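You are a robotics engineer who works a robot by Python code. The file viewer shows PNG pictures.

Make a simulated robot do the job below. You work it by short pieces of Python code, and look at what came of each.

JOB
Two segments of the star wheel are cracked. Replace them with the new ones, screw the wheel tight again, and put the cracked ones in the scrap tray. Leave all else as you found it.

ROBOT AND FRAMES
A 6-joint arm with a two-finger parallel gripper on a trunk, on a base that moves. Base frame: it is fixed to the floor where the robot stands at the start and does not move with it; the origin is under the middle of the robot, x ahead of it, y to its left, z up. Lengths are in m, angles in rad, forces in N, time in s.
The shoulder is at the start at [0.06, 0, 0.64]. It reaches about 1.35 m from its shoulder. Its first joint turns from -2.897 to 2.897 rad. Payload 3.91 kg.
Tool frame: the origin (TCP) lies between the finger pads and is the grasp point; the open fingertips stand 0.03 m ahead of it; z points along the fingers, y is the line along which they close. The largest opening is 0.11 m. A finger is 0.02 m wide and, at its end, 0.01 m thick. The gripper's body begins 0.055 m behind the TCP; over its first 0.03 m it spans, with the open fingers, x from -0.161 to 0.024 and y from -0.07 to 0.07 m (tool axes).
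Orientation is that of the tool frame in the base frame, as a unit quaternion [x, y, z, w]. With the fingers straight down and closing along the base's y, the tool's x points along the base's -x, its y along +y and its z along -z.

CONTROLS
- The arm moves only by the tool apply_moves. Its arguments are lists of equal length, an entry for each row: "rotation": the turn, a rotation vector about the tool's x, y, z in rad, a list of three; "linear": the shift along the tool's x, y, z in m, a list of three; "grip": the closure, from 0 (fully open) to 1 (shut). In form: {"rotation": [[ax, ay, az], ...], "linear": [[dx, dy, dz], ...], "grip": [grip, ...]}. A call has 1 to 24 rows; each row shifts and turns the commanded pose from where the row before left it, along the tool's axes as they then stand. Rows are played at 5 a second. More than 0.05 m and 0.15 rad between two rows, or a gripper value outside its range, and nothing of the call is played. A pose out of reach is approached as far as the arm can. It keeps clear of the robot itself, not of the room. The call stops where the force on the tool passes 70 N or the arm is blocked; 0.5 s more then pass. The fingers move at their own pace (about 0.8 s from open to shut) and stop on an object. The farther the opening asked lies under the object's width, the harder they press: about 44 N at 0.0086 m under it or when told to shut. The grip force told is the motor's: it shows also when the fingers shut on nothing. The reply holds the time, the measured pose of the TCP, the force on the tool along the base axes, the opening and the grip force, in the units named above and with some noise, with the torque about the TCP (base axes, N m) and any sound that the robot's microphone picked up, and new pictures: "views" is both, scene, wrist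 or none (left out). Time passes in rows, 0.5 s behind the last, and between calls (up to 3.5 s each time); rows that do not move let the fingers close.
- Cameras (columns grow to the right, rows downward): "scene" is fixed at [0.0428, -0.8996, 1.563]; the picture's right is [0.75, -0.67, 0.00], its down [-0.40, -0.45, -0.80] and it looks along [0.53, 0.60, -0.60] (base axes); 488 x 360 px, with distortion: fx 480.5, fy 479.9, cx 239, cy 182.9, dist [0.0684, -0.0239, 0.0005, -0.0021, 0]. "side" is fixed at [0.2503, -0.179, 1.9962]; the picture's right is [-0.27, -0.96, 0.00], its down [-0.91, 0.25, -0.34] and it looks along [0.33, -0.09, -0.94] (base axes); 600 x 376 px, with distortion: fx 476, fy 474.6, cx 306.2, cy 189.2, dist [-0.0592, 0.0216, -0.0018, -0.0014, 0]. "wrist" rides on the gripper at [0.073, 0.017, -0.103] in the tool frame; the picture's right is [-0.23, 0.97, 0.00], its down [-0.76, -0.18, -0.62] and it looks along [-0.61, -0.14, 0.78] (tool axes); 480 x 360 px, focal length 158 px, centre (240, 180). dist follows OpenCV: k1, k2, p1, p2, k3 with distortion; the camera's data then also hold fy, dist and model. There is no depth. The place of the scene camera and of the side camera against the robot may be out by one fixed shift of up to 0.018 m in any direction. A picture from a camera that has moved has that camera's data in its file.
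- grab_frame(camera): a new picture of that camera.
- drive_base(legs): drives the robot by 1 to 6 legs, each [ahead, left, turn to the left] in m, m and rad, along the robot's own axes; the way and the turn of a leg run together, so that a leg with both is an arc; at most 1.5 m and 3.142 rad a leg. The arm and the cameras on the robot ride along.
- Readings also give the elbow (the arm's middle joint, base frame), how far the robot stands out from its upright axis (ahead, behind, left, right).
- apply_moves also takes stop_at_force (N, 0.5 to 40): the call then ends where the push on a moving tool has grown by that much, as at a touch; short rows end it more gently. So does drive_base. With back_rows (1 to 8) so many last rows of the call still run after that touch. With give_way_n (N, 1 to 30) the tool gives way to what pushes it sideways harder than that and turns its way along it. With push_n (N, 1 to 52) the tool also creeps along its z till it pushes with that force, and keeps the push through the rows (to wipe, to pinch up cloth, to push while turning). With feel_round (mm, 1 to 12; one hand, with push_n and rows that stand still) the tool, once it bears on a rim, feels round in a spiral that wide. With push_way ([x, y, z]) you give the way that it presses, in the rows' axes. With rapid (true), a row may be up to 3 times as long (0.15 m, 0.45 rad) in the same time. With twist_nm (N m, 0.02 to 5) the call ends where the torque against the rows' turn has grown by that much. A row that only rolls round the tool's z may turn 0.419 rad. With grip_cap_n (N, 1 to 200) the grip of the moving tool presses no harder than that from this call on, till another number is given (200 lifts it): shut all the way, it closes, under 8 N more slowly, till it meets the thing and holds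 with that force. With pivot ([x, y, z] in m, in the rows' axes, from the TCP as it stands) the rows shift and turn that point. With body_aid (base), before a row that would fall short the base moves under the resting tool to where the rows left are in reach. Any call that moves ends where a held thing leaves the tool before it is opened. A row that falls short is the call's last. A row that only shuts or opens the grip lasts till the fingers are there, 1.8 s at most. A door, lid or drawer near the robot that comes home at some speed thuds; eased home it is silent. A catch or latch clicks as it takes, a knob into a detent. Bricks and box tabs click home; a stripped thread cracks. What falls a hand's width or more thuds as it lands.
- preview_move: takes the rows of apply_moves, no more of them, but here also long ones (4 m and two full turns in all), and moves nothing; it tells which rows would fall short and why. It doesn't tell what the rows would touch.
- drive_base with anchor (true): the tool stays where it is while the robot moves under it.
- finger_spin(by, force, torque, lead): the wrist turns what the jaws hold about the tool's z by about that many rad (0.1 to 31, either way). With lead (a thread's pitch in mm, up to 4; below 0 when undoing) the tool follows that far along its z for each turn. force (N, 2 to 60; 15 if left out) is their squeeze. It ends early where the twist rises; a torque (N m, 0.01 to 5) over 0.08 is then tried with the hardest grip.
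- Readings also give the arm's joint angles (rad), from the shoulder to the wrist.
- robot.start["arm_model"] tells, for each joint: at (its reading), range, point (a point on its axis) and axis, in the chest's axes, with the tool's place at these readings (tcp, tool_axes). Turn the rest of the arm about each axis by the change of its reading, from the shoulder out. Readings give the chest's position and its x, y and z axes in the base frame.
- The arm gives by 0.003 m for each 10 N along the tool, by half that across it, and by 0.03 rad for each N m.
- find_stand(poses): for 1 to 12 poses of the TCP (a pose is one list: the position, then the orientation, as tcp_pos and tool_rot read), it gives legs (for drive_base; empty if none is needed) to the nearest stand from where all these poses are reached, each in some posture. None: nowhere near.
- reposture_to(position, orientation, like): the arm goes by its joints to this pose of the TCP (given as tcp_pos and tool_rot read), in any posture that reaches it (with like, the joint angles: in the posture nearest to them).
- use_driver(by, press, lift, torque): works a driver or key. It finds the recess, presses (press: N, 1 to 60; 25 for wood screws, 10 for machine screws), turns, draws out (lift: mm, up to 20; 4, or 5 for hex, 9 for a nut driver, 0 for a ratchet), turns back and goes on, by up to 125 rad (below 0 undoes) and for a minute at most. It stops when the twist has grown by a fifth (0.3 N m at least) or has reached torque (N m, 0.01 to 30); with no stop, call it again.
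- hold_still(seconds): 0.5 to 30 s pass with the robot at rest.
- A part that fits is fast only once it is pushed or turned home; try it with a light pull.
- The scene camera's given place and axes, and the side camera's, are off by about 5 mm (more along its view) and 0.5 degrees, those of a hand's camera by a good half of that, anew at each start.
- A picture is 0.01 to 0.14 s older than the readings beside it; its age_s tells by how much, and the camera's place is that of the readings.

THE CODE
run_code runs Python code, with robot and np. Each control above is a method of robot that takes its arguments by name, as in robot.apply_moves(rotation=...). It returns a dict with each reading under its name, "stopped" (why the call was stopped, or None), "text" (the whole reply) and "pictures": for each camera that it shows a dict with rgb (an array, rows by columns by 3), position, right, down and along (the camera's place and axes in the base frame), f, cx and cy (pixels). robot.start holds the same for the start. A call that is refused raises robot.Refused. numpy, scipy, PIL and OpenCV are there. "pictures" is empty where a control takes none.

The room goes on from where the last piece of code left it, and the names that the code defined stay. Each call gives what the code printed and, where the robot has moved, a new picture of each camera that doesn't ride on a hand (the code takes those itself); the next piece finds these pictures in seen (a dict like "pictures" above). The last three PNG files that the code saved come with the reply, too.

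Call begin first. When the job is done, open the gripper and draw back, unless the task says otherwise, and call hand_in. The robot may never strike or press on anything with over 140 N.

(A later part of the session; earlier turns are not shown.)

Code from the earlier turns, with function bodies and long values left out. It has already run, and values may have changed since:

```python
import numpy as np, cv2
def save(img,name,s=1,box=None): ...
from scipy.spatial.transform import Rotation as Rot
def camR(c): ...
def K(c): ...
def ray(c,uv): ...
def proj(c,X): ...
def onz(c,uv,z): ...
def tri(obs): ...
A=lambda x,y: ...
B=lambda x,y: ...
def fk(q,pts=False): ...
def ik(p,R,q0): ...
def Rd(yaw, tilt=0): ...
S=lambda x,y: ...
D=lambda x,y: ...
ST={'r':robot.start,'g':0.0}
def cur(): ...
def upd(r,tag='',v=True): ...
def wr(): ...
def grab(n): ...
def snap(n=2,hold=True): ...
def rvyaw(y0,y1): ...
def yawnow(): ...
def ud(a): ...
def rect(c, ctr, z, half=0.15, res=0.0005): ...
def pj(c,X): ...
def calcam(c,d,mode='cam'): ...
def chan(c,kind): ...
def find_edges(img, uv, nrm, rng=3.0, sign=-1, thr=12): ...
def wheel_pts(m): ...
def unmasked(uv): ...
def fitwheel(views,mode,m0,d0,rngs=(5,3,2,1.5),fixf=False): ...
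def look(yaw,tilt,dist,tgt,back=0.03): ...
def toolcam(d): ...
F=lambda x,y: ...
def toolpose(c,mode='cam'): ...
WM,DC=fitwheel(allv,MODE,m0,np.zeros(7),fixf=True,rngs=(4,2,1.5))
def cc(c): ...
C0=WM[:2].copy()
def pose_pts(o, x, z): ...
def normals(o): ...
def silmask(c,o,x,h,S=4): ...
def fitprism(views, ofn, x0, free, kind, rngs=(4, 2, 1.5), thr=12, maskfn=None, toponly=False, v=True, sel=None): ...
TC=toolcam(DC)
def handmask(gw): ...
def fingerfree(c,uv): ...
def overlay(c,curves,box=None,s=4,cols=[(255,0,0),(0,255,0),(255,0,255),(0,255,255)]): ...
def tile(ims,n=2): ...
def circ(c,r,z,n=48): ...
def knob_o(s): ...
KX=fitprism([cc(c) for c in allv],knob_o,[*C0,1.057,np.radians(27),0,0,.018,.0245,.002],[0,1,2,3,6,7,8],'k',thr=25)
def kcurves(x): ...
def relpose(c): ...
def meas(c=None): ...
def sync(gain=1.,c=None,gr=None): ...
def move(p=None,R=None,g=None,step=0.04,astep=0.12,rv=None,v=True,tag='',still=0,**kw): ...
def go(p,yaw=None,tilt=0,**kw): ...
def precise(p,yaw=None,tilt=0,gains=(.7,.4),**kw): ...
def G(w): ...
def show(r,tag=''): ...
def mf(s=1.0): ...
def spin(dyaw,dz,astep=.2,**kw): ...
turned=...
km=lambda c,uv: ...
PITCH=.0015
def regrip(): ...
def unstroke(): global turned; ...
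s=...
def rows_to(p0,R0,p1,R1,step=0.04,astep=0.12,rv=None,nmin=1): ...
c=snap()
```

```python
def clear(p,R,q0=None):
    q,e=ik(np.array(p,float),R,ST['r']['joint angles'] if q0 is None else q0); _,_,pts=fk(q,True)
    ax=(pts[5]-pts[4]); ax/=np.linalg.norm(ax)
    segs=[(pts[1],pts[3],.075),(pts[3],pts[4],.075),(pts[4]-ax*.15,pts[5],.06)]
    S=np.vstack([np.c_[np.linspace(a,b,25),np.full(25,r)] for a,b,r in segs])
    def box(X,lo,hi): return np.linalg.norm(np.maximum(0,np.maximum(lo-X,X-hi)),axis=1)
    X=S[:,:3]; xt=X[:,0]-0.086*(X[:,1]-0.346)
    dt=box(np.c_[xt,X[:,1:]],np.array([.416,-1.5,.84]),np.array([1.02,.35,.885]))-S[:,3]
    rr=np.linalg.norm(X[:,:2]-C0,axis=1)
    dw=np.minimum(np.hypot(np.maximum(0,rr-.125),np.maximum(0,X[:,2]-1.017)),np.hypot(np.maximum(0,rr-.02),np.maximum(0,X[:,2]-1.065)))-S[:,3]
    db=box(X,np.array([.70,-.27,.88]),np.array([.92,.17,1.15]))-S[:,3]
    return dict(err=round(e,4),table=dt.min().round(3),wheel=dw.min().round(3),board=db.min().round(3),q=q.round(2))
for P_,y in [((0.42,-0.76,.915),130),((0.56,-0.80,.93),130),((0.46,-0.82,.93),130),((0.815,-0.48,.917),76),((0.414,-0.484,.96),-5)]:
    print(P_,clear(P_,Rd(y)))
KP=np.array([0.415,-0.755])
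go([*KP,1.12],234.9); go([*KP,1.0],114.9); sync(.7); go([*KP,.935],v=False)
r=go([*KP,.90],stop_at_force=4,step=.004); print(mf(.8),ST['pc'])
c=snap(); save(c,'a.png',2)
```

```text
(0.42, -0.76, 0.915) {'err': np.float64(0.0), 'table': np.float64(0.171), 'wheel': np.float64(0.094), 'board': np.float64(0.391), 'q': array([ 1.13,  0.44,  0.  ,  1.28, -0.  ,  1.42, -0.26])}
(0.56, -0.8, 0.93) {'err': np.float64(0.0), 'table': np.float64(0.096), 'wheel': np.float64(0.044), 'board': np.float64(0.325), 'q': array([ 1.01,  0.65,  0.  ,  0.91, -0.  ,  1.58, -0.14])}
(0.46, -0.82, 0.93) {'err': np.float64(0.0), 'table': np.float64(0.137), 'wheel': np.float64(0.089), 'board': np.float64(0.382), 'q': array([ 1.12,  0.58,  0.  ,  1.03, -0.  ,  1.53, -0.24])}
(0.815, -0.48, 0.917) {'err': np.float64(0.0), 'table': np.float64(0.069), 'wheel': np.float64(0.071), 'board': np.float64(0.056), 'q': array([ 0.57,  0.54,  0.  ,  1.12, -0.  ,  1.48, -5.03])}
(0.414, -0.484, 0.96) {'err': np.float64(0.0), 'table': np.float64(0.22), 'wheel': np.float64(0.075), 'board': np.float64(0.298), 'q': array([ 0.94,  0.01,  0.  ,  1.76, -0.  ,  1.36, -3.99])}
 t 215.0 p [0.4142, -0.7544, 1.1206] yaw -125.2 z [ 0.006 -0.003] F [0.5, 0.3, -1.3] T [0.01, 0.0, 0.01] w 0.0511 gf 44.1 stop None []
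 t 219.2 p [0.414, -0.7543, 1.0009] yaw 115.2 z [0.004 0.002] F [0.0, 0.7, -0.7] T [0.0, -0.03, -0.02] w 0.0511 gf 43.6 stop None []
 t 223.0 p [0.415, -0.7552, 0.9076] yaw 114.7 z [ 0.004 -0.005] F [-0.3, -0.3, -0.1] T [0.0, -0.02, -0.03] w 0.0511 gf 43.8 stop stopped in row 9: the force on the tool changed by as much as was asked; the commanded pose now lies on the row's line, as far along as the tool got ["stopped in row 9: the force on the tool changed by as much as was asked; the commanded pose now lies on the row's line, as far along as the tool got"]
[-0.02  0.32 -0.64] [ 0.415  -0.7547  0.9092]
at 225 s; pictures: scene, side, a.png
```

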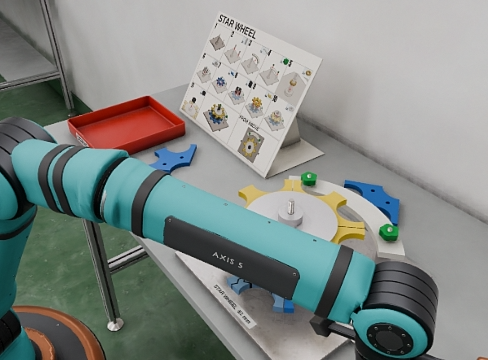

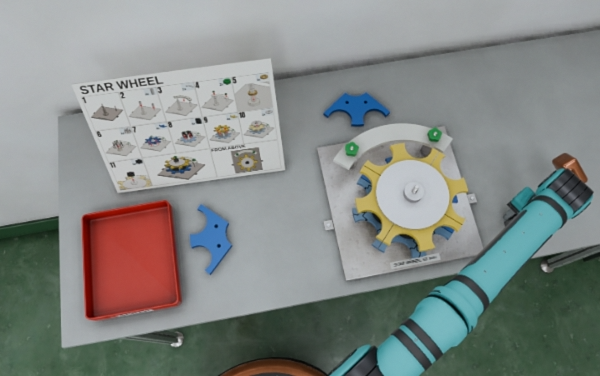

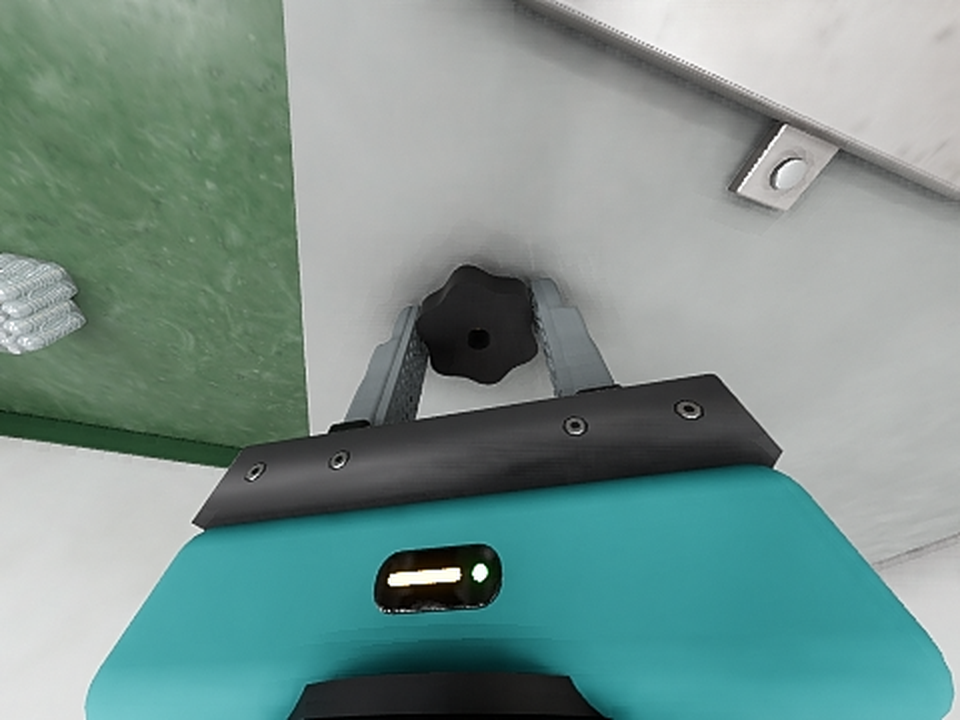

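```python
def move(p=None,R=None,g=None,step=0.04,astep=0.12,rv=None,v=True,tag='',still=0,**kw):
    p0,R0=ST['pc'],ST['Rc']
    p=p0 if p is None else np.array(p,float); R=R0 if R is None else R
    if g is not None: ST['g']=g
    rot,lin=rows_to(p0,R0,p,R,step,astep,rv)
    rot+=[[0,0,0]]*still; lin+=[[0,0,0]]*still
    for i in range(0,len(rot),24):
        r=robot.apply_moves(rotation=rot[i:i+24],linear=lin[i:i+24],grip=[ST['g']]*len(rot[i:i+24]),**kw)
        upd(r,tag,v and (i+24>=len(rot)) or bool(r['stopped']))
        if r['stopped']: break
    if r['stopped'] and "row's line" in r['stopped'] and np.linalg.norm(p-p0)>1e-4 and np.allclose(R,R0,atol=2e-3):
        pm,_=meas(); u=(p-p0)/np.linalg.norm(p-p0); ST['pc']=p0+u*((pm-p0)@u)
    elif r['stopped'] or any(k in kw for k in ('push_n','give_way_n')): sync(1.)
    else:
        ST['pc'],ST['Rc']=p.copy(),R.copy()
        e=np.linalg.norm(np.array(r['tcp_pos'])-p)
        if e>0.006: print('!! off by',round(e,4),r['tcp_pos'])
    return r
def show(r,tag=''):
    R=Rot.from_quat(r['tool_rot']).as_matrix()
    extra=[l for l in r['text'].split('\n') if not any(l.startswith(k) for k in ['stopped','time','tcp_pos','tool_rot','ft_force','torque','grip_','joint a','joints allow','elbow','robot x','stands','chest'])]
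    st=r['stopped']; st=st if not st or "row's line" not in st else st.split(';')[0]
    print(tag,'t',r['time'],'p',r['tcp_pos'],'yaw %.1f'%np.degrees(np.arctan2(R[1,0],R[0,0])),'z',np.round(R[:2,2],3),'F',r['ft_force'],'T',r['torque'],'w',r['grip_width'],'gf',r['grip_force'],'stop',st,extra)
def dz(d,**kw): return move(ST['pc']+[0,0,d],**kw)
def seat(fz=1.0,n=8,d=.0005):
    for i in range(n):
        f=mf(.6)
        if f[2]>fz: break
        dz(-d,v=False)
    print('seat',f,'pc',ST['pc'],'meas',meas()[0]); return f
seat(); KPARK=(ST['pc'].copy(),ST['yaw'])
move(g=G(.072),still=4,v=False); dz(.05,step=.02,v=False)
KPV=[cc(snap())]; go([*KP,1.0],174.9,v=False); KPV.append(cc(snap())); 
go([*KP,1.12],174.9,v=False)
precise([*C0,1.11],175)
HV=[cc(snap())]
for y in (265,85):
    go([*C0,1.11],y,v=False); HV.append(cc(snap()))
KPX=fitprism(KPV,knob_o,np.r_[KP,.901,np.radians(114.9),KX[4:]],[0,1,2,3],'k',thr=25)
save(tile([overlay(k,[circ(C0,.02,WM[2]),circ(C0,.02,1.035),circ(C0,.005,1.062,16),circ(C0,.005,1.035,16)],s=8) for k in HV]+[overlay(KPV[0],kcurves(KPX)[:2],s=6)]),'a.png')
```

```text
seat [0.43 0.11 1.38] pc [ 0.415  -0.7547  0.9082] meas [ 0.4145 -0.7552  0.9103]
fit [ 0.4142 -0.7546  0.9032  1.9973  0.      0.      0.0168  0.0245  0.002 ] yaw 114.44 n [116, 119] med [0.2, 0.16]
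at 250 s; pictures: scene, side, a.png
```

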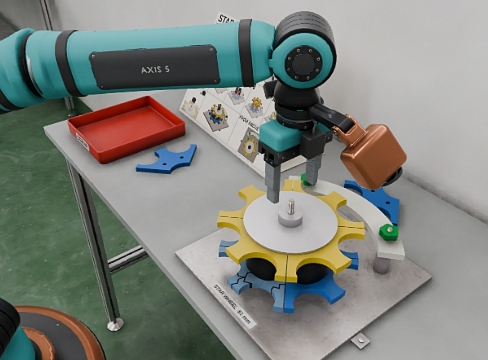

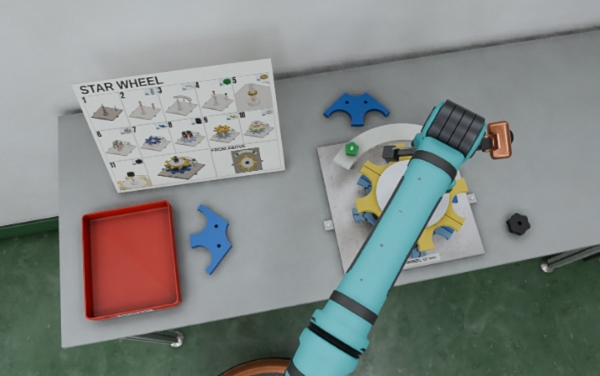

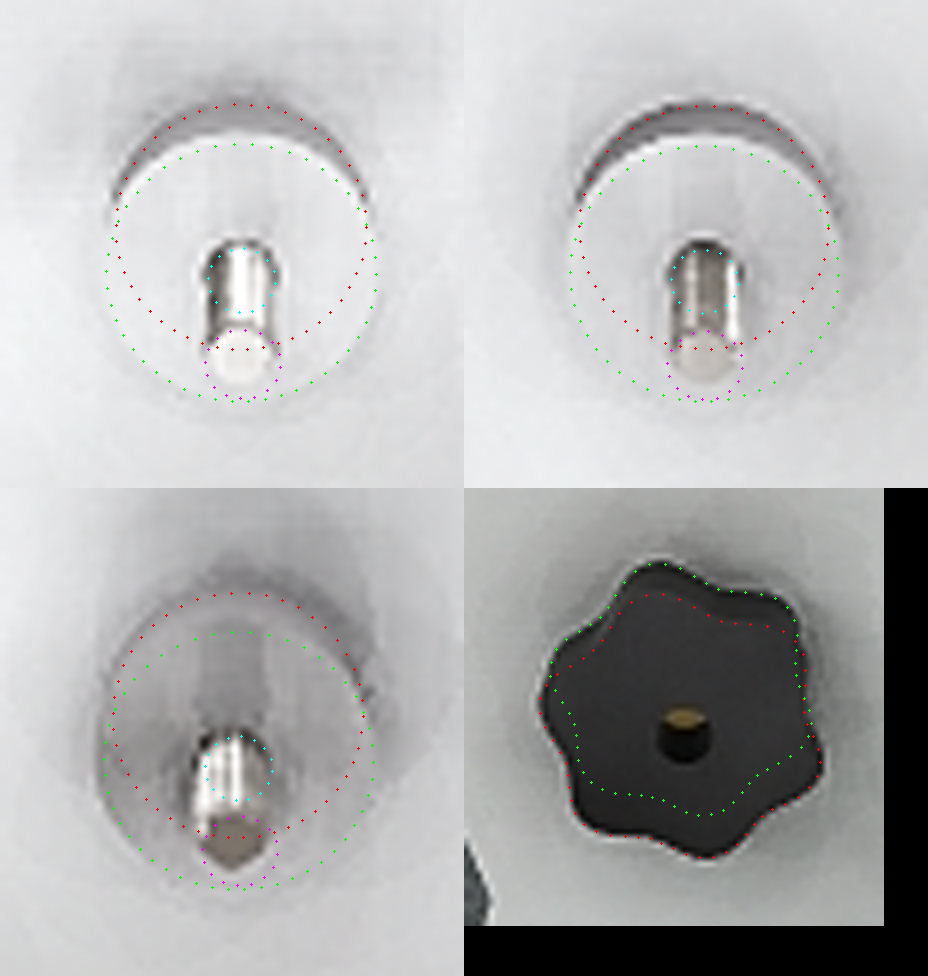

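```python
CP=np.array([0.53,-0.86]); print(clear([*CP,.917],Rd(130)))
precise([*C0,1.085],130,g=G(.06))
r=go([*C0,1.0495],stop_at_force=5,step=.006)
move(g=1,still=6,tag='grip'); f=mf(.8); print(f)
CG=snap()
r=dz(.004,step=.002,stop_at_force=12); print(mf(.8))
r=dz(.05,step=.006,stop_at_force=8); print(mf(.8))
c=snap(); save(c,'a.png',2)
save(grab('scene'),'b.png',6,(200,110,390,320))
```

```text
{'err': np.float64(0.0), 'table': np.float64(0.079), 'wheel': np.float64(0.021), 'board': np.float64(0.357), 'q': array([ 1.07,  0.75,  0.  ,  0.76, -0.  ,  1.63, -0.2 ])}
 t 256.4 p [0.5227, -0.493, 1.0503] yaw 130.1 z [ 0.004 -0.002] F [0.4, 0.4, -0.3] T [0.0, 0.04, 0.0] w 0.0603 gf 0.0 stop None []
grip t 258.1 p [0.5231, -0.4935, 1.0507] yaw 130.1 z [ 0.002 -0.001] F [-1.2, 1.1, 0.6] T [0.0, -0.03, 0.02] w 0.0416 gf 44.1 stop None ['mean force: [-0.47, 0.9, 1.1]']
[-0.96  1.25  1.57]
 t 260.3 p [0.5242, -0.4936, 1.0517] yaw 130.1 z [0.001 0.002] F [-0.4, 1.0, -3.6] T [-0.01, 0.03, -0.04] w 0.0416 gf 43.9 stop None []
[-0.42  0.19 -3.69]
 t 263.7 p [0.5235, -0.4948, 1.1037] yaw 130.1 z [0.002 0.004] F [0.4, -0.2, -4.3] T [0.03, 0.02, -0.03] w 0.0416 gf 44.2 stop None []
[ 0.24 -0.34 -3.84]
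at 265 s; pictures: scene, side, a.png, b.png
```

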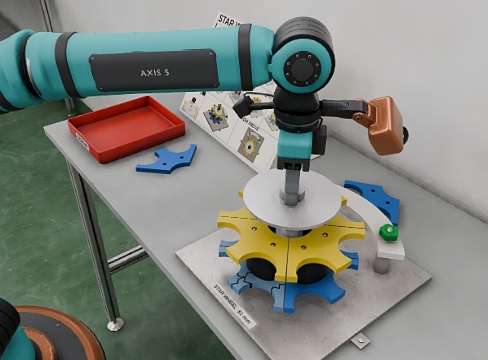

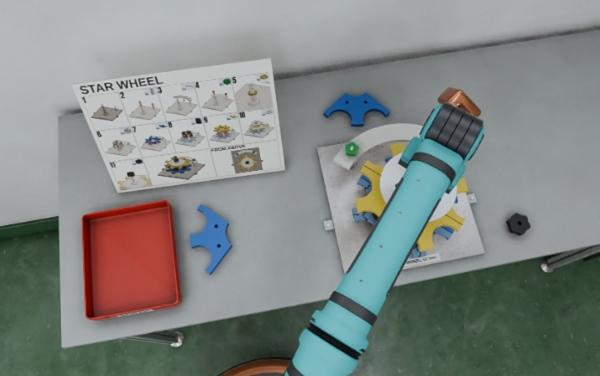

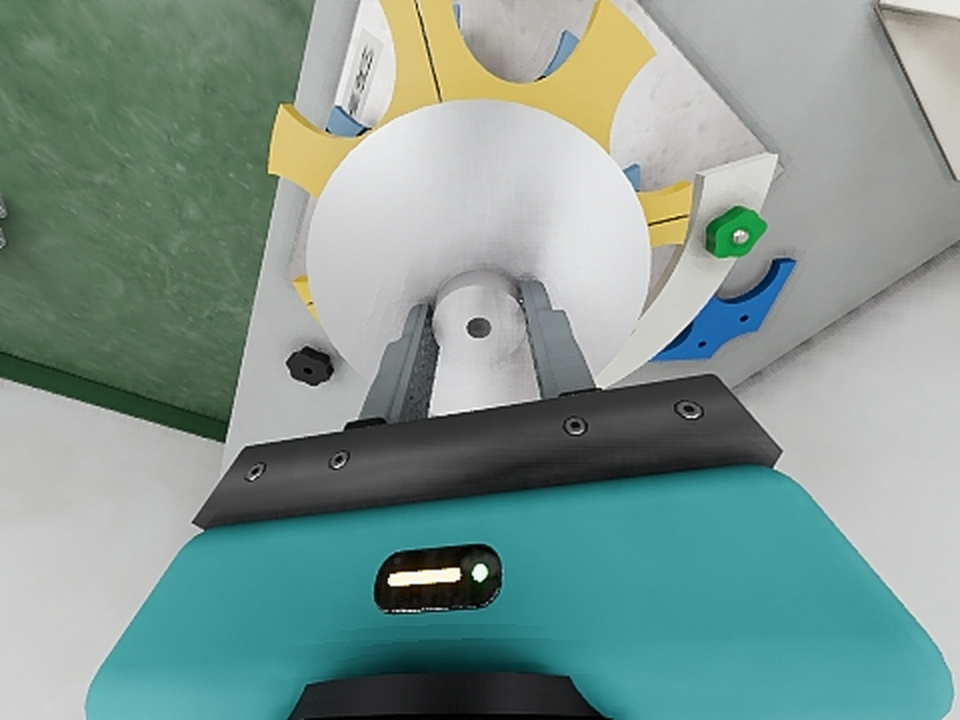

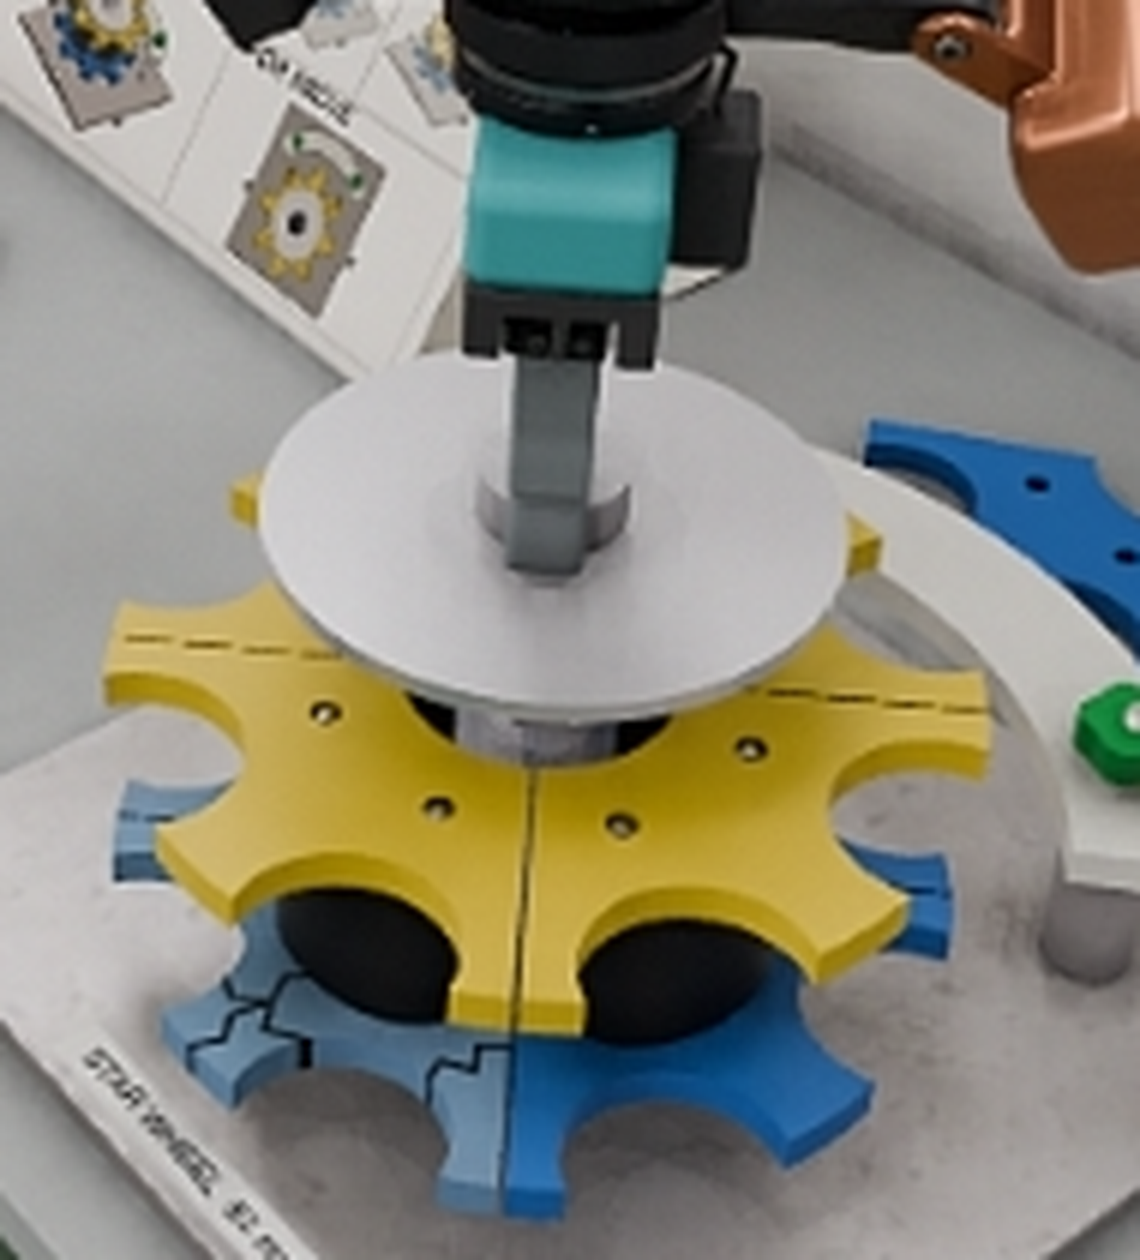

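```python
CP=np.array([0.425,-0.905]); print(clear([*CP,.917],Rd(130)))
dz(.03,step=.02,v=False)
go([*CP,1.13],step=.03,v=False); go([*CP,1.0],step=.03,v=False); sync(.7); go([*CP,.935],step=.02)
r=go([*CP,.905],stop_at_force=4,step=.004); print(mf(.8),ST['pc'])
seat(); CPARK=(ST['pc'].copy(),ST['yaw'])
move(g=G(.06),still=4,v=False); dz(.05,step=.02,v=False); CPV=[cc(snap())]
go([*CP,1.13],v=False); 
go([*C0,1.11],130,v=False); sync(.7)
YV=[]
for y in (85,-5,175,265):
    go([*(C0+.0*ud(y)),1.105],y,v=False); YV.append(cc(snap()))
save(tile([rect(k,C0,WM[6],half=.135,res=.00045) for k in YV]),'a.png')
```

```text
{'err': np.float64(0.0), 'table': np.float64(0.113), 'wheel': np.float64(0.074), 'board': np.float64(0.417), 'q': array([ 1.19,  0.74,  0.  ,  0.79, -0.  ,  1.62, -0.32])}
!! off by 0.0943 [0.4468, -0.8133, 1.1285]
!! off by 0.0933 [0.4452, -0.8139, 1.0006]
 t 273.7 p [0.4329, -0.8764, 0.9349] yaw 130.1 z [ 0.    -0.004] F [-0.3, -0.2, -3.5] T [-0.04, 0.0, -0.01] w 0.0416 gf 43.3 stop None []
!! off by 0.0297 [0.4329, -0.8764, 0.9349]
 t 275.5 p [0.4326, -0.877, 0.9176] yaw 130.1 z [ 0.003 -0.003] F [-0.8, 0.8, -2.0] T [0.0, -0.17, 0.06] w 0.0416 gf 43.8 stop stopped in row 7: the force on the tool changed by as much as was asked []
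[ 0.05 -0.14 -3.46] [ 0.425  -0.905   0.9179]
!! off by 0.0291 [0.4326, -0.8769, 0.9176]
!! off by 0.0294 [0.4322, -0.8765, 0.9176]
!! off by 0.03 [0.4314, -0.8757, 0.9182]
!! off by 0.0302 [0.4315, -0.8756, 0.9181]
seat [-0.37  0.54  1.43] pc [ 0.425  -0.905   0.9159] meas [ 0.4322 -0.8768  0.918 ]
!! off by 0.0297 [0.4315, -0.8761, 0.9182]
!! off by 0.0276 [0.4314, -0.8782, 0.9661]
!! off by 0.0672 [0.4318, -0.8789, 1.0684]
!! off by 0.0695 [0.5311, -0.4664, 1.0467]
!! off by 0.0195 [0.5253, -0.4853, 1.0877]
!! off by 0.0199 [0.525, -0.4849, 1.0874]
!! off by 0.0212 [0.5265, -0.4853, 1.0859]
!! off by 0.021 [0.5261, -0.4863, 1.0856]
!! off by 0.0217 [0.5268, -0.4849, 1.0856]
at 307 s; pictures: scene, side, a.png
```

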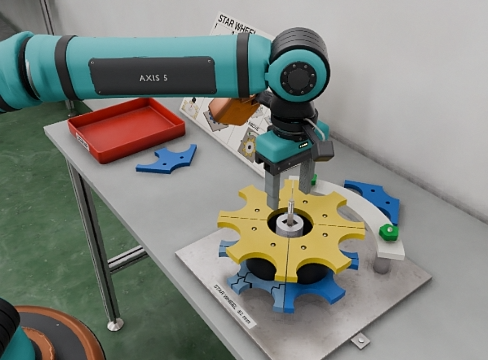

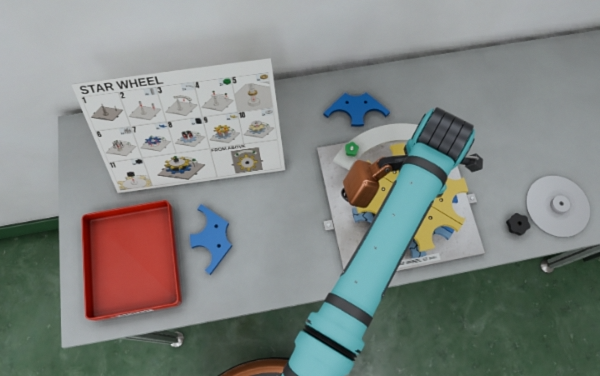

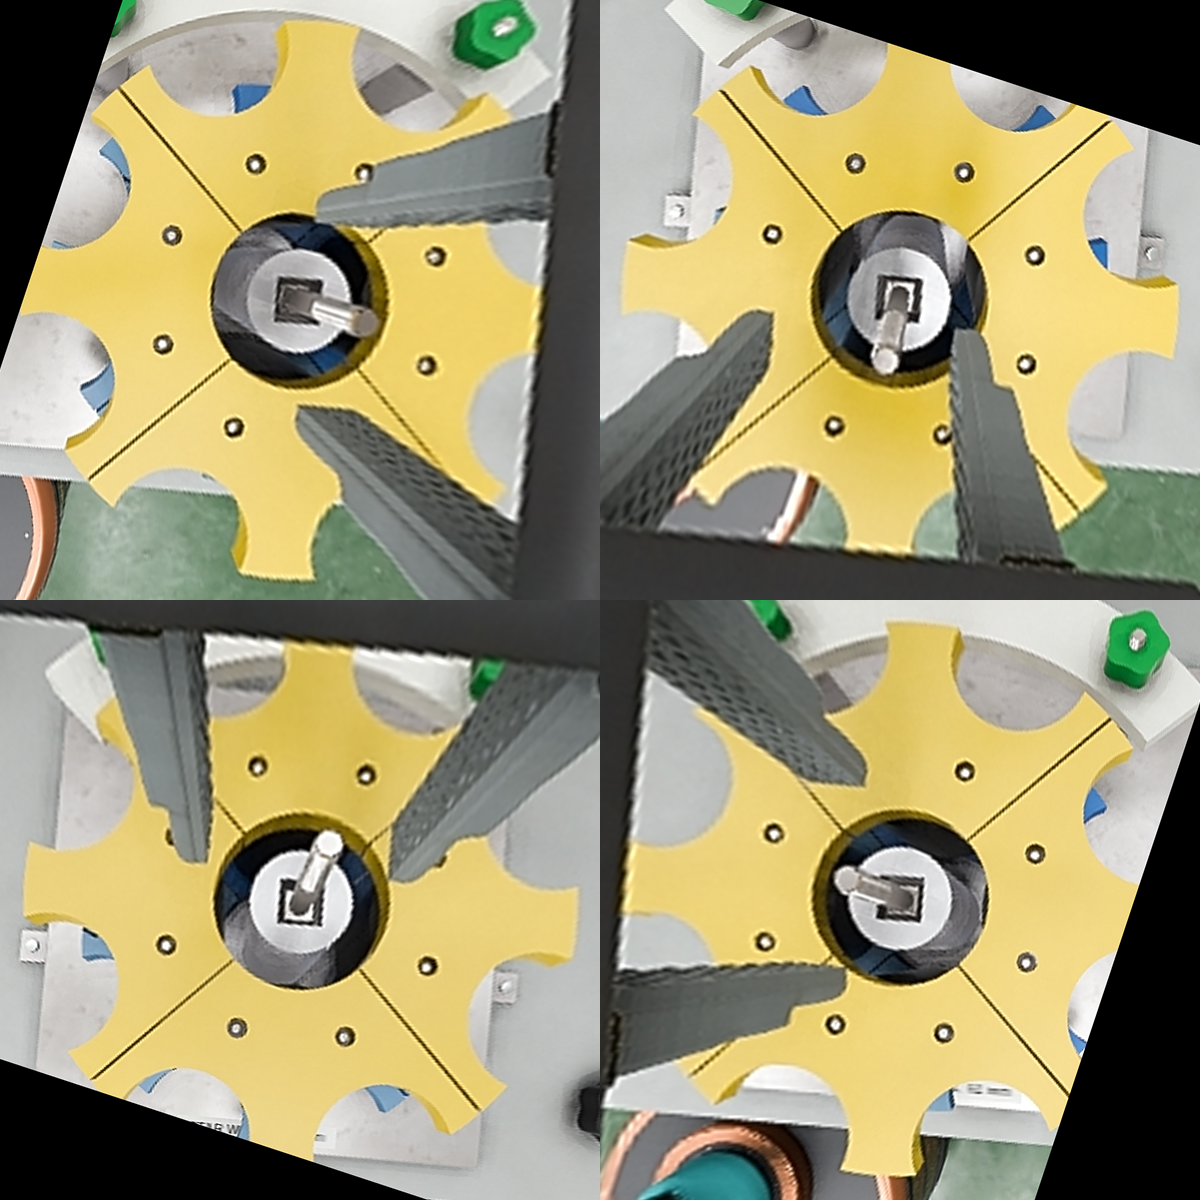

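```python
class Halt(Exception): pass
def move(p=None,R=None,g=None,step=0.04,astep=0.12,rv=None,v=True,tag='',still=0,tol=0.007,**kw):
    p0,R0=ST['pc'],ST['Rc']
    p=p0 if p is None else np.array(p,float); R=R0 if R is None else R
    if np.linalg.norm(p-p0)>0.02:
        q,e=ik(p,R,ST['r']['joint angles'])
        if e>1e-3 or q[3]<0.25 or abs(q[5])>1.99: raise Halt('out of reach %s %s %s'%(p,q,e))
    if g is not None: ST['g']=g
    rot,lin=rows_to(p0,R0,p,R,step,astep,rv)
    rot+=[[0,0,0]]*still; lin+=[[0,0,0]]*still
    for i in range(0,len(rot),24):
        r=robot.apply_moves(rotation=rot[i:i+24],linear=lin[i:i+24],grip=[ST['g']]*len(rot[i:i+24]),**kw)
        odd=[l for l in r['text'].split('\n') if not any(l.startswith(k) for k in ['mean force','time','tcp_pos','tool_rot','ft_force','torque','grip_','joint a','joints allow','elbow','robot x','stands','chest'])]
        upd(r,tag,(v and (i+24>=len(rot))) or bool(r['stopped']) or bool(odd))
        if r['stopped']: break
    if r['stopped'] and "row's line" in r['stopped'] and np.linalg.norm(p-p0)>1e-4 and np.allclose(R,R0,atol=2e-3):
        pm,_=meas(); u=(p-p0)/np.linalg.norm(p-p0); ST['pc']=p0+u*((pm-p0)@u)
        if np.linalg.norm(ST['pc']-pm)>tol: sync(1.); raise Halt('off line')
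    elif r['stopped'] or any(k in kw for k in ('push_n','give_way_n')): sync(1.)
    else:
        ST['pc'],ST['Rc']=p.copy(),R.copy()
        e=np.linalg.norm(np.array(r['tcp_pos'])-p); ea=np.linalg.norm((Rot.from_quat(r['tool_rot'])*Rot.from_matrix(R).inv()).as_rotvec())
        if e>tol or ea>.04: sync(1.); raise Halt('off by %.4f %.3f at %s'%(e,ea,r['tcp_pos']))
    if r['stopped'] and not any(k in kw for k in ('stop_at_force','twist_nm','push_n')): raise Halt(r['stopped'])
    return r
CPARK=(np.array([.4318,-.8763,.918]),130); CP=CPARK[0][:2]
sync(1.); print(ST['pc']); go([*C0,1.11],265,g=G(.09)); sync(.7)
for y in (265,175,85,-5):
    go([*(C0-.02*ud(y)),1.11],y,v=False); YV.append(cc(snap()))
# hole centres by ring matching on rectified pictures
def ringfind(k,ctr,z,r_in=.002,r_out=.0042,half=.008,dark_ring=True):
    res=.0002; im=rect(k,ctr,z,half=half,res=res).astype(np.float32); yl=(im[...,0]+im[...,1])/2-im[...,2]
    n=im.shape[0]; g=(np.arange(n)+.5)*res-half; rr=np.hypot(*np.meshgrid(g,g))
    bg=np.median(yl[rr>.006]); wgt=np.clip((bg-yl)/bg-.25,0,.5)*(rr<.007)
    if bg<50 or (yl[(rr>.0068)&(rr<.008)]<.5*bg).any(): return None
    return np.array([ctr[0]-(wgt.sum(1)@g)/wgt.sum(),ctr[1]-(wgt.sum(0)@g)/wgt.sum()]),np.sqrt((yl<.5*bg).sum()*res*res/np.pi)
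PINS={}
for i in range(8):
    a=-5.06+22.5+45*i; ctr=C0+.064*ud(a); o=[ringfind(k,ctr,WM[6]) for k in YV]; o=[x for x in o if x]
    m=np.mean([x[0] for x in o],0); PINS[i]=m
    print(i,len(o),m,'sd',np.std([x[0] for x in o],0),'r',np.linalg.norm(m-C0).round(4),'az',np.degrees(np.arctan2(*(m-C0)[::-1])).round(2),'hole r',np.mean([x[1] for x in o]).round(4))
print(np.mean(list(PINS.values()),0))
```

```text
[ 0.5267 -0.4852  1.086 ]
 t 308.8 p [0.5228, -0.4947, 1.1101] yaw -94.8 z [ 0.003 -0.   ] F [0.0, 0.2, 0.3] T [-0.02, 0.02, 0.01] w 0.0895 gf 0.1 stop None []
0 7 [ 0.5855 -0.4747] sd [0.0005 0.0006] r 0.0642 az 17.74 hole r 0.0037
1 7 [ 0.5537 -0.437 ] sd [0.0005 0.0006] r 0.0643 az 62.81 hole r 0.0037
2 7 [ 0.5047 -0.4333] sd [0.0006 0.0005] r 0.064 az 107.9 hole r 0.0037
3 8 [ 0.4673 -0.4651] sd [0.0006 0.0006] r 0.0641 az 152.97 hole r 0.0038
4 6 [ 0.4635 -0.5141] sd [0.0006 0.0006] r 0.0641 az -161.87 hole r 0.0038
5 8 [ 0.4953 -0.5515] sd [0.0006 0.0005] r 0.0643 az -116.88 hole r 0.0037
6 7 [ 0.5442 -0.5555] sd [0.0006 0.0005] r 0.0644 az -72.02 hole r 0.0037
7 7 [ 0.5816 -0.5236] sd [0.0006 0.0005] r 0.0643 az -27.15 hole r 0.0039
[ 0.5245 -0.4944]
at 322 s; pictures: scene, side
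```

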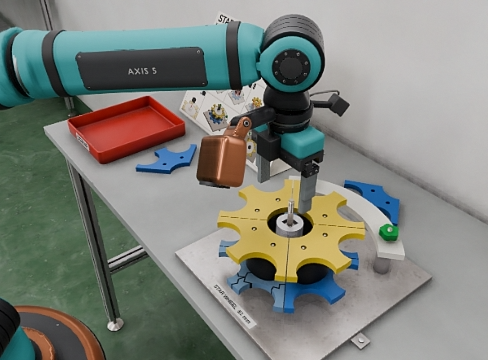

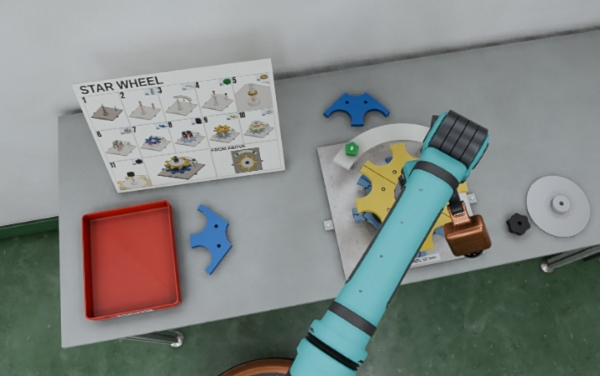

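```python
def seg_o(s):
    # origin at the wheel axis, +x along the middle tooth, counter-clockwise
    Ri,Ro,Rp,rp,gap=s[:5]; out=[]
    def arc(c,r,a0,a1,n): 
        a=np.linspace(a0,a1,n+1)[:-1]; return np.stack([c[0]+r*np.cos(a),c[1]+r*np.sin(a)],1)
    q=np.pi/4; da=np.arccos((Ro**2+Rp**2-rp**2)/(2*Ro*Rp)); db=np.arccos((rp**2+Rp**2-Ro**2)/(2*rp*Rp))
    pol=lambda r,a:np.array([r*np.cos(a),r*np.sin(a)])
    out.append(np.linspace(pol(Ri,-q+gap/Ri),pol(Ro,-q+gap/Ro),31)[:-1])
    out.append(arc((0,0),Ro,-q+gap/Ro,-q/2-da,7))
    out.append(arc(pol(Rp,-q/2),rp,-q/2+np.pi+db,-q/2+np.pi-db,36))
    out.append(arc((0,0),Ro,-q/2+da,q/2-da,13))
    out.append(arc(pol(Rp,q/2),rp,q/2+np.pi+db,q/2+np.pi-db,36))
    out.append(arc((0,0),Ro,q/2+da,q-gap/Ro,7))
    out.append(np.linspace(pol(Ro,q-gap/Ro),pol(Ri,q-gap/Ri),31)[:-1])
    out.append(arc((0,0),Ri,q-gap/Ri,-q+gap/Ri,22))
    return np.vstack(out)
SH=[.040,.125,.120,.0318,.0005]; RH=.0642
HOLES=np.array([RH*ud(22.5),RH*ud(-22.5)])
def scurves(x):
    o=seg_o(x[7:]); hs=np.vstack([circ(h,.0037,0,12)[:,:2] for h in HOLES])
    return [pose_pts(o,x,0)[0],pose_pts(o,x,-x[6])[0][::2],pose_pts(hs,x,0)[0]]
go([*C0,1.13],85,v=False)
go([0.55,-0.25,1.12],175,v=False)
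N1=[]
for p,y in [([.575,-.03,1.0],265),([.575,0.0,.97],265),([.60,-.045,.99],175)]:
    go(p,y,v=False); N1.append(cc(snap()))
go([0.55,-0.25,1.12],175,v=False); go([0.70,-0.47,1.14],130,v=False); go([0.80,-0.47,1.12],76,v=False)
N2=[]
for p,y in [([.81,-.49,1.04],76),([.81,-.50,.99],76)]:
    print(clear(p,Rd(y))); go(p,y,v=False); N2.append(cc(snap()))
save(tile([k['rgb'][:240] for k in N1+N2]),'a.png',1.5)
```

```text
{'err': np.float64(0.0), 'table': np.float64(0.056), 'wheel': np.float64(0.11), 'board': np.float64(0.078), 'q': array([ 0.58,  0.58,  0.  ,  0.83, -0.  ,  1.73,  1.24])}
{'err': np.float64(0.0), 'table': np.float64(0.061), 'wheel': np.float64(0.098), 'board': np.float64(0.074), 'q': array([ 0.59,  0.57,  0.  ,  0.94, -0.  ,  1.63,  1.23])}
at 349 s; pictures: scene, side, a.png
```

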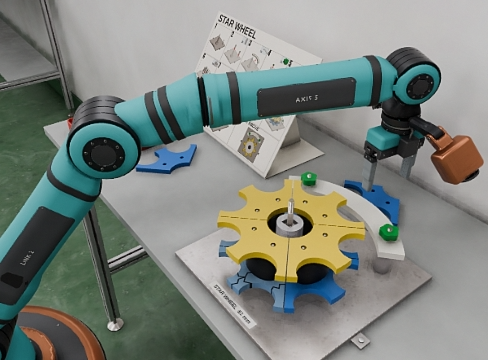

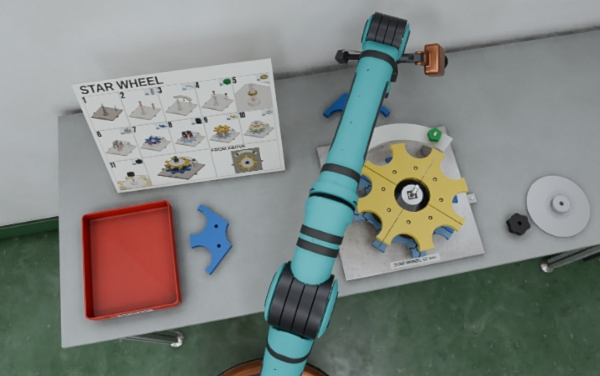

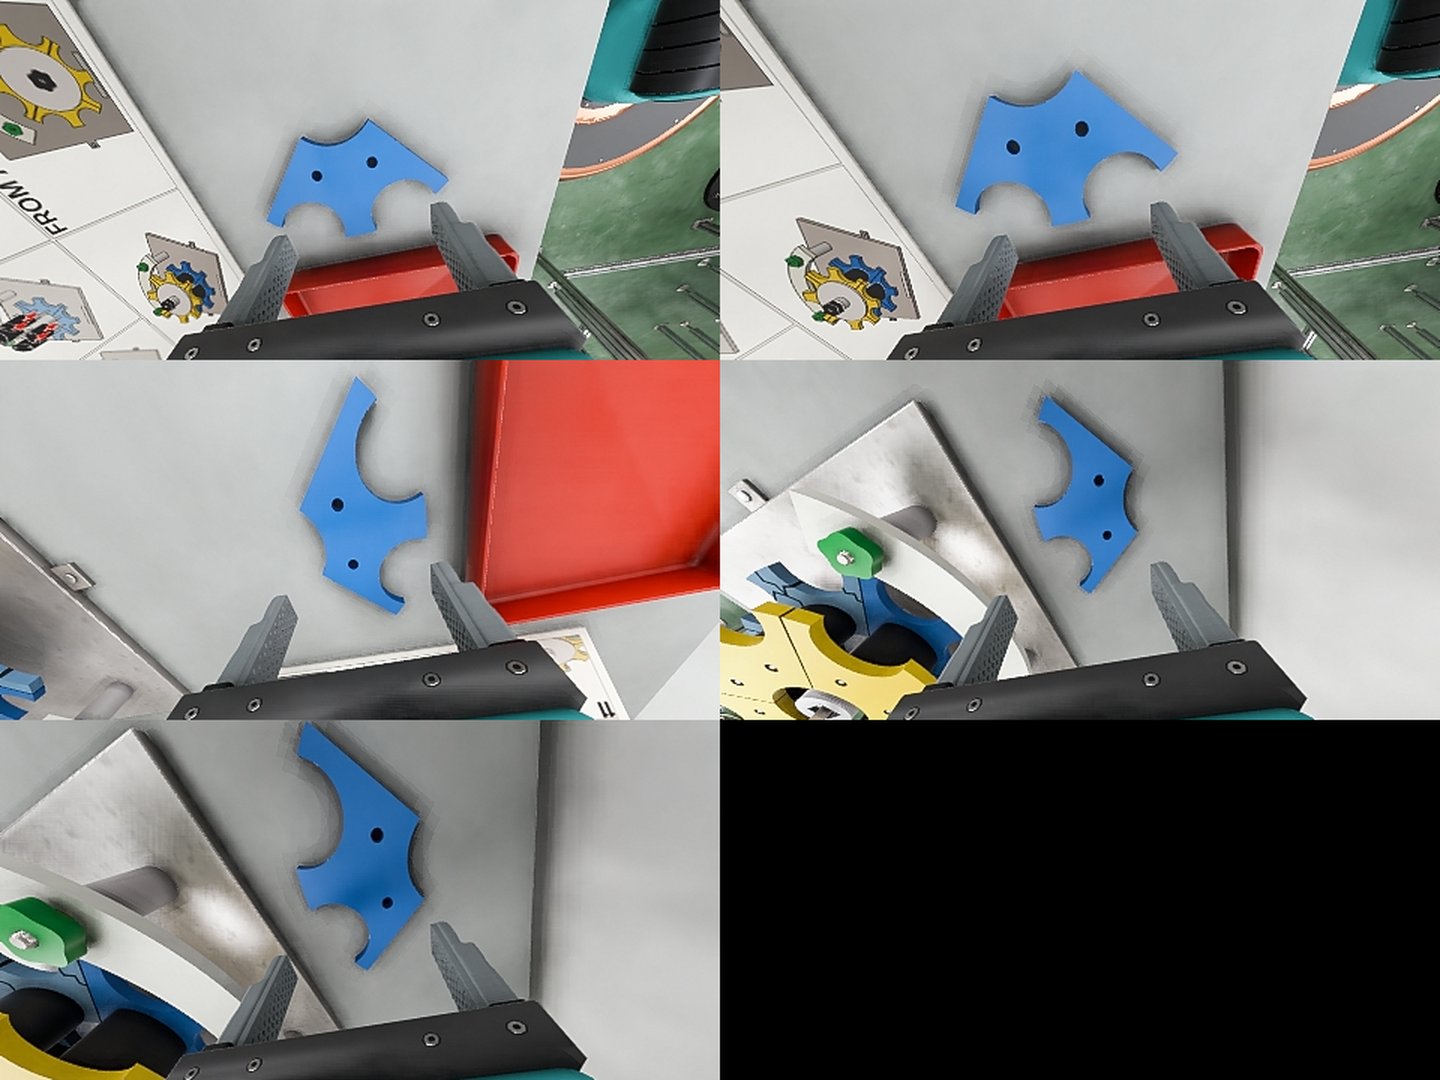

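```python
def seg_from_holes(h1,h2,z):
    # h1 = hole at +22.5 deg, h2 = hole at -22.5 deg
    d=np.array(h1[:2])-np.array(h2[:2]); yaw=np.arctan2(d[1],d[0])-np.pi/2
    o=(np.array(h1[:2])+np.array(h2[:2]))/2-RH*np.cos(np.pi/8)*np.array([np.cos(yaw),np.sin(yaw)])
    return np.r_[o,z,yaw,0,0,.012,SH]
x=seg_from_holes(onz(N1[1],((1081-720)/1.5,129/1.5),.891),onz(N1[1],((1013-720)/1.5,147/1.5),.891),.891); print(x)
X1=fitprism(N1,seg_o,x,[0,1,3],'b',thr=20,rngs=(5,3))
X1=fitprism(N1,seg_o,X1,[0,1,2,3,6,7,8,9,10,11],'b',thr=20,rngs=(2,1.5))
x=seg_from_holes(onz(N2[1],(387/1.5,(902-720)/1.5),.891),onz(N2[1],(377/1.5,(834-720)/1.5),.891),.891); print(x)
if np.cos(x[3])>0: x=seg_from_holes(onz(N2[1],(377/1.5,(834-720)/1.5),.891),onz(N2[1],(387/1.5,(902-720)/1.5),.891),.891)
X2=fitprism(N2,seg_o,np.r_[x[:2],X1[2],x[3:6],X1[6:]],[0,1,3],'b',thr=20,rngs=(5,3,1.5))
save(tile([overlay(N1[1],scurves(X1)),overlay(N1[2],scurves(X1)),overlay(N2[1],scurves(X2)),overlay(N2[0],scurves(X2))]),'a.png')
```

```text
[ 0.5774 -0.1091  0.891   1.4807  0.      0.      0.012   0.04    0.125   0.12    0.0318  0.0005]
fit [ 0.578  -0.1091  0.891   1.4843  0.      0.      0.012   0.04    0.125   0.12    0.0318  0.0005] yaw 85.04 n [157, 156, 157] med [0.35, 0.15, 0.46]
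fit [ 0.5774 -0.1089  0.8933  1.4833  0.      0.      0.0063  0.0395  0.124   0.1187  0.0312  0.0007] yaw 84.99 n [157, 157, 157] med [0.17, 0.12, 0.13]
[ 0.8992 -0.4937  0.891  -3.3994  0.      0.      0.012   0.04    0.125   0.12    0.0318  0.0005]
fit [ 0.8982 -0.4927  0.8933 -3.3958  0.      0.      0.0063  0.0395  0.124   0.1187  0.0312  0.0007] yaw -194.56 n [157, 157] med [0.17, 0.15]
at 349 s; pictures: a.png
```

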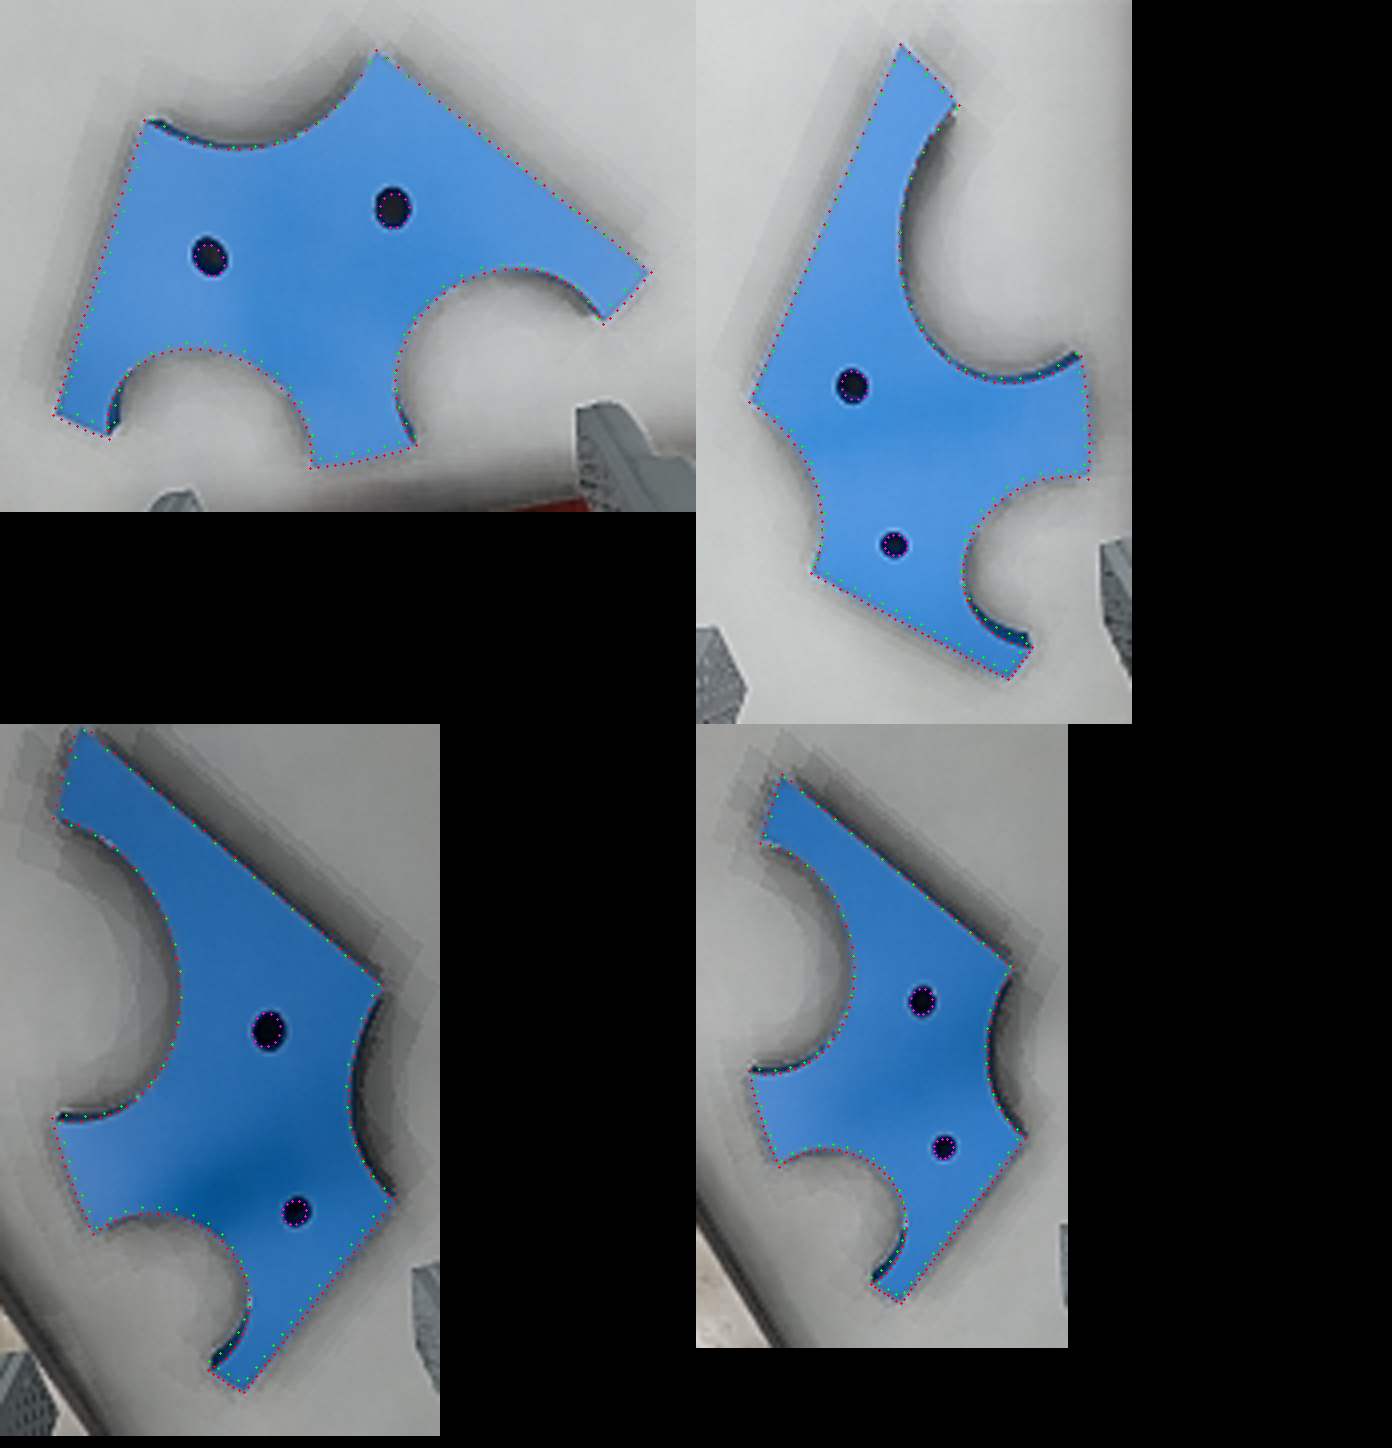

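```python
SH=[.040,.125,.120,.0318,.0006]; TH=.012; ZT=.880; ZY=WM[6]
X1=fitprism(N1,seg_o,np.r_[X1[:6],TH,SH],[0,1,2,3],'b',thr=20,rngs=(2,1.5),toponly=True)
X2=fitprism(N2,seg_o,np.r_[X2[:6],TH,SH],[0,1,2,3],'b',thr=20,rngs=(2,1.5),toponly=True)
RG=.1109; AZ={'A':175.3,'B':85.3}
def toolview(c):
    # the picture, with the camera given in a frame at the TCP whose z is up (tool turned over about x)
    Fm=np.diag([1.,-1,-1]); o=dict(c); o.update(position=Fm@TC['position'],right=Fm@TC['right'],down=Fm@TC['down'],along=Fm@TC['along'],f=TC['f'],cx=TC['cx'],cy=TC['cy']); return o
def inhand(c,kind,ztop=-.019,free=(0,1,3),x0=None,thr=20,v=True,rngs=(5,3,1.5),**kw):
    x=np.r_[RG,0,ztop,np.pi,0,0,TH,SH] if x0 is None else x0
    return fitprism([toolview(c)],seg_o,x,free,kind,thr=thr,v=v,rngs=rngs,toponly=True,**kw)
go([.80,-.49,1.12],76,v=False); go([.66,-.47,1.13],76,v=False)
pA=np.r_[C0+RG*ud(AZ['A']),1.030]
go(pA+[0,0,.09],AZ['A']-180,g=G(.05),v=False)
precise(pA+[0,0,.03],AZ['A']-180)
c=snap(); noseam=lambda o:np.abs(np.abs(np.arctan2(o[:,1],o[:,0]))-np.pi/4)>.03
x=inhand(c,'y',ztop=ZY-1.060,sel=noseam); save(overlay(toolview(c),scurves(x),box=(90,0,400,220),s=4),'a.png')
```

```text
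fit [ 0.5777 -0.1093  0.892   1.484   0.      0.      0.012   0.04    0.125   0.12    0.0318  0.0006] yaw 85.03 n [102, 131, 109] med [0.19, 0.23, 0.19]
fit [ 0.8986 -0.4933  0.8911 -3.3948  0.      0.      0.012   0.04    0.125   0.12    0.0318  0.0006] yaw -194.51 n [126, 128] med [0.13, 0.08]
fit [ 0.1116  0.0004 -0.0488  3.1466  0.      0.      0.012   0.04    0.125   0.12    0.0318  0.0006] yaw 180.29 n [72] med [0.1]
at 358 s; pictures: scene, side, a.png
```

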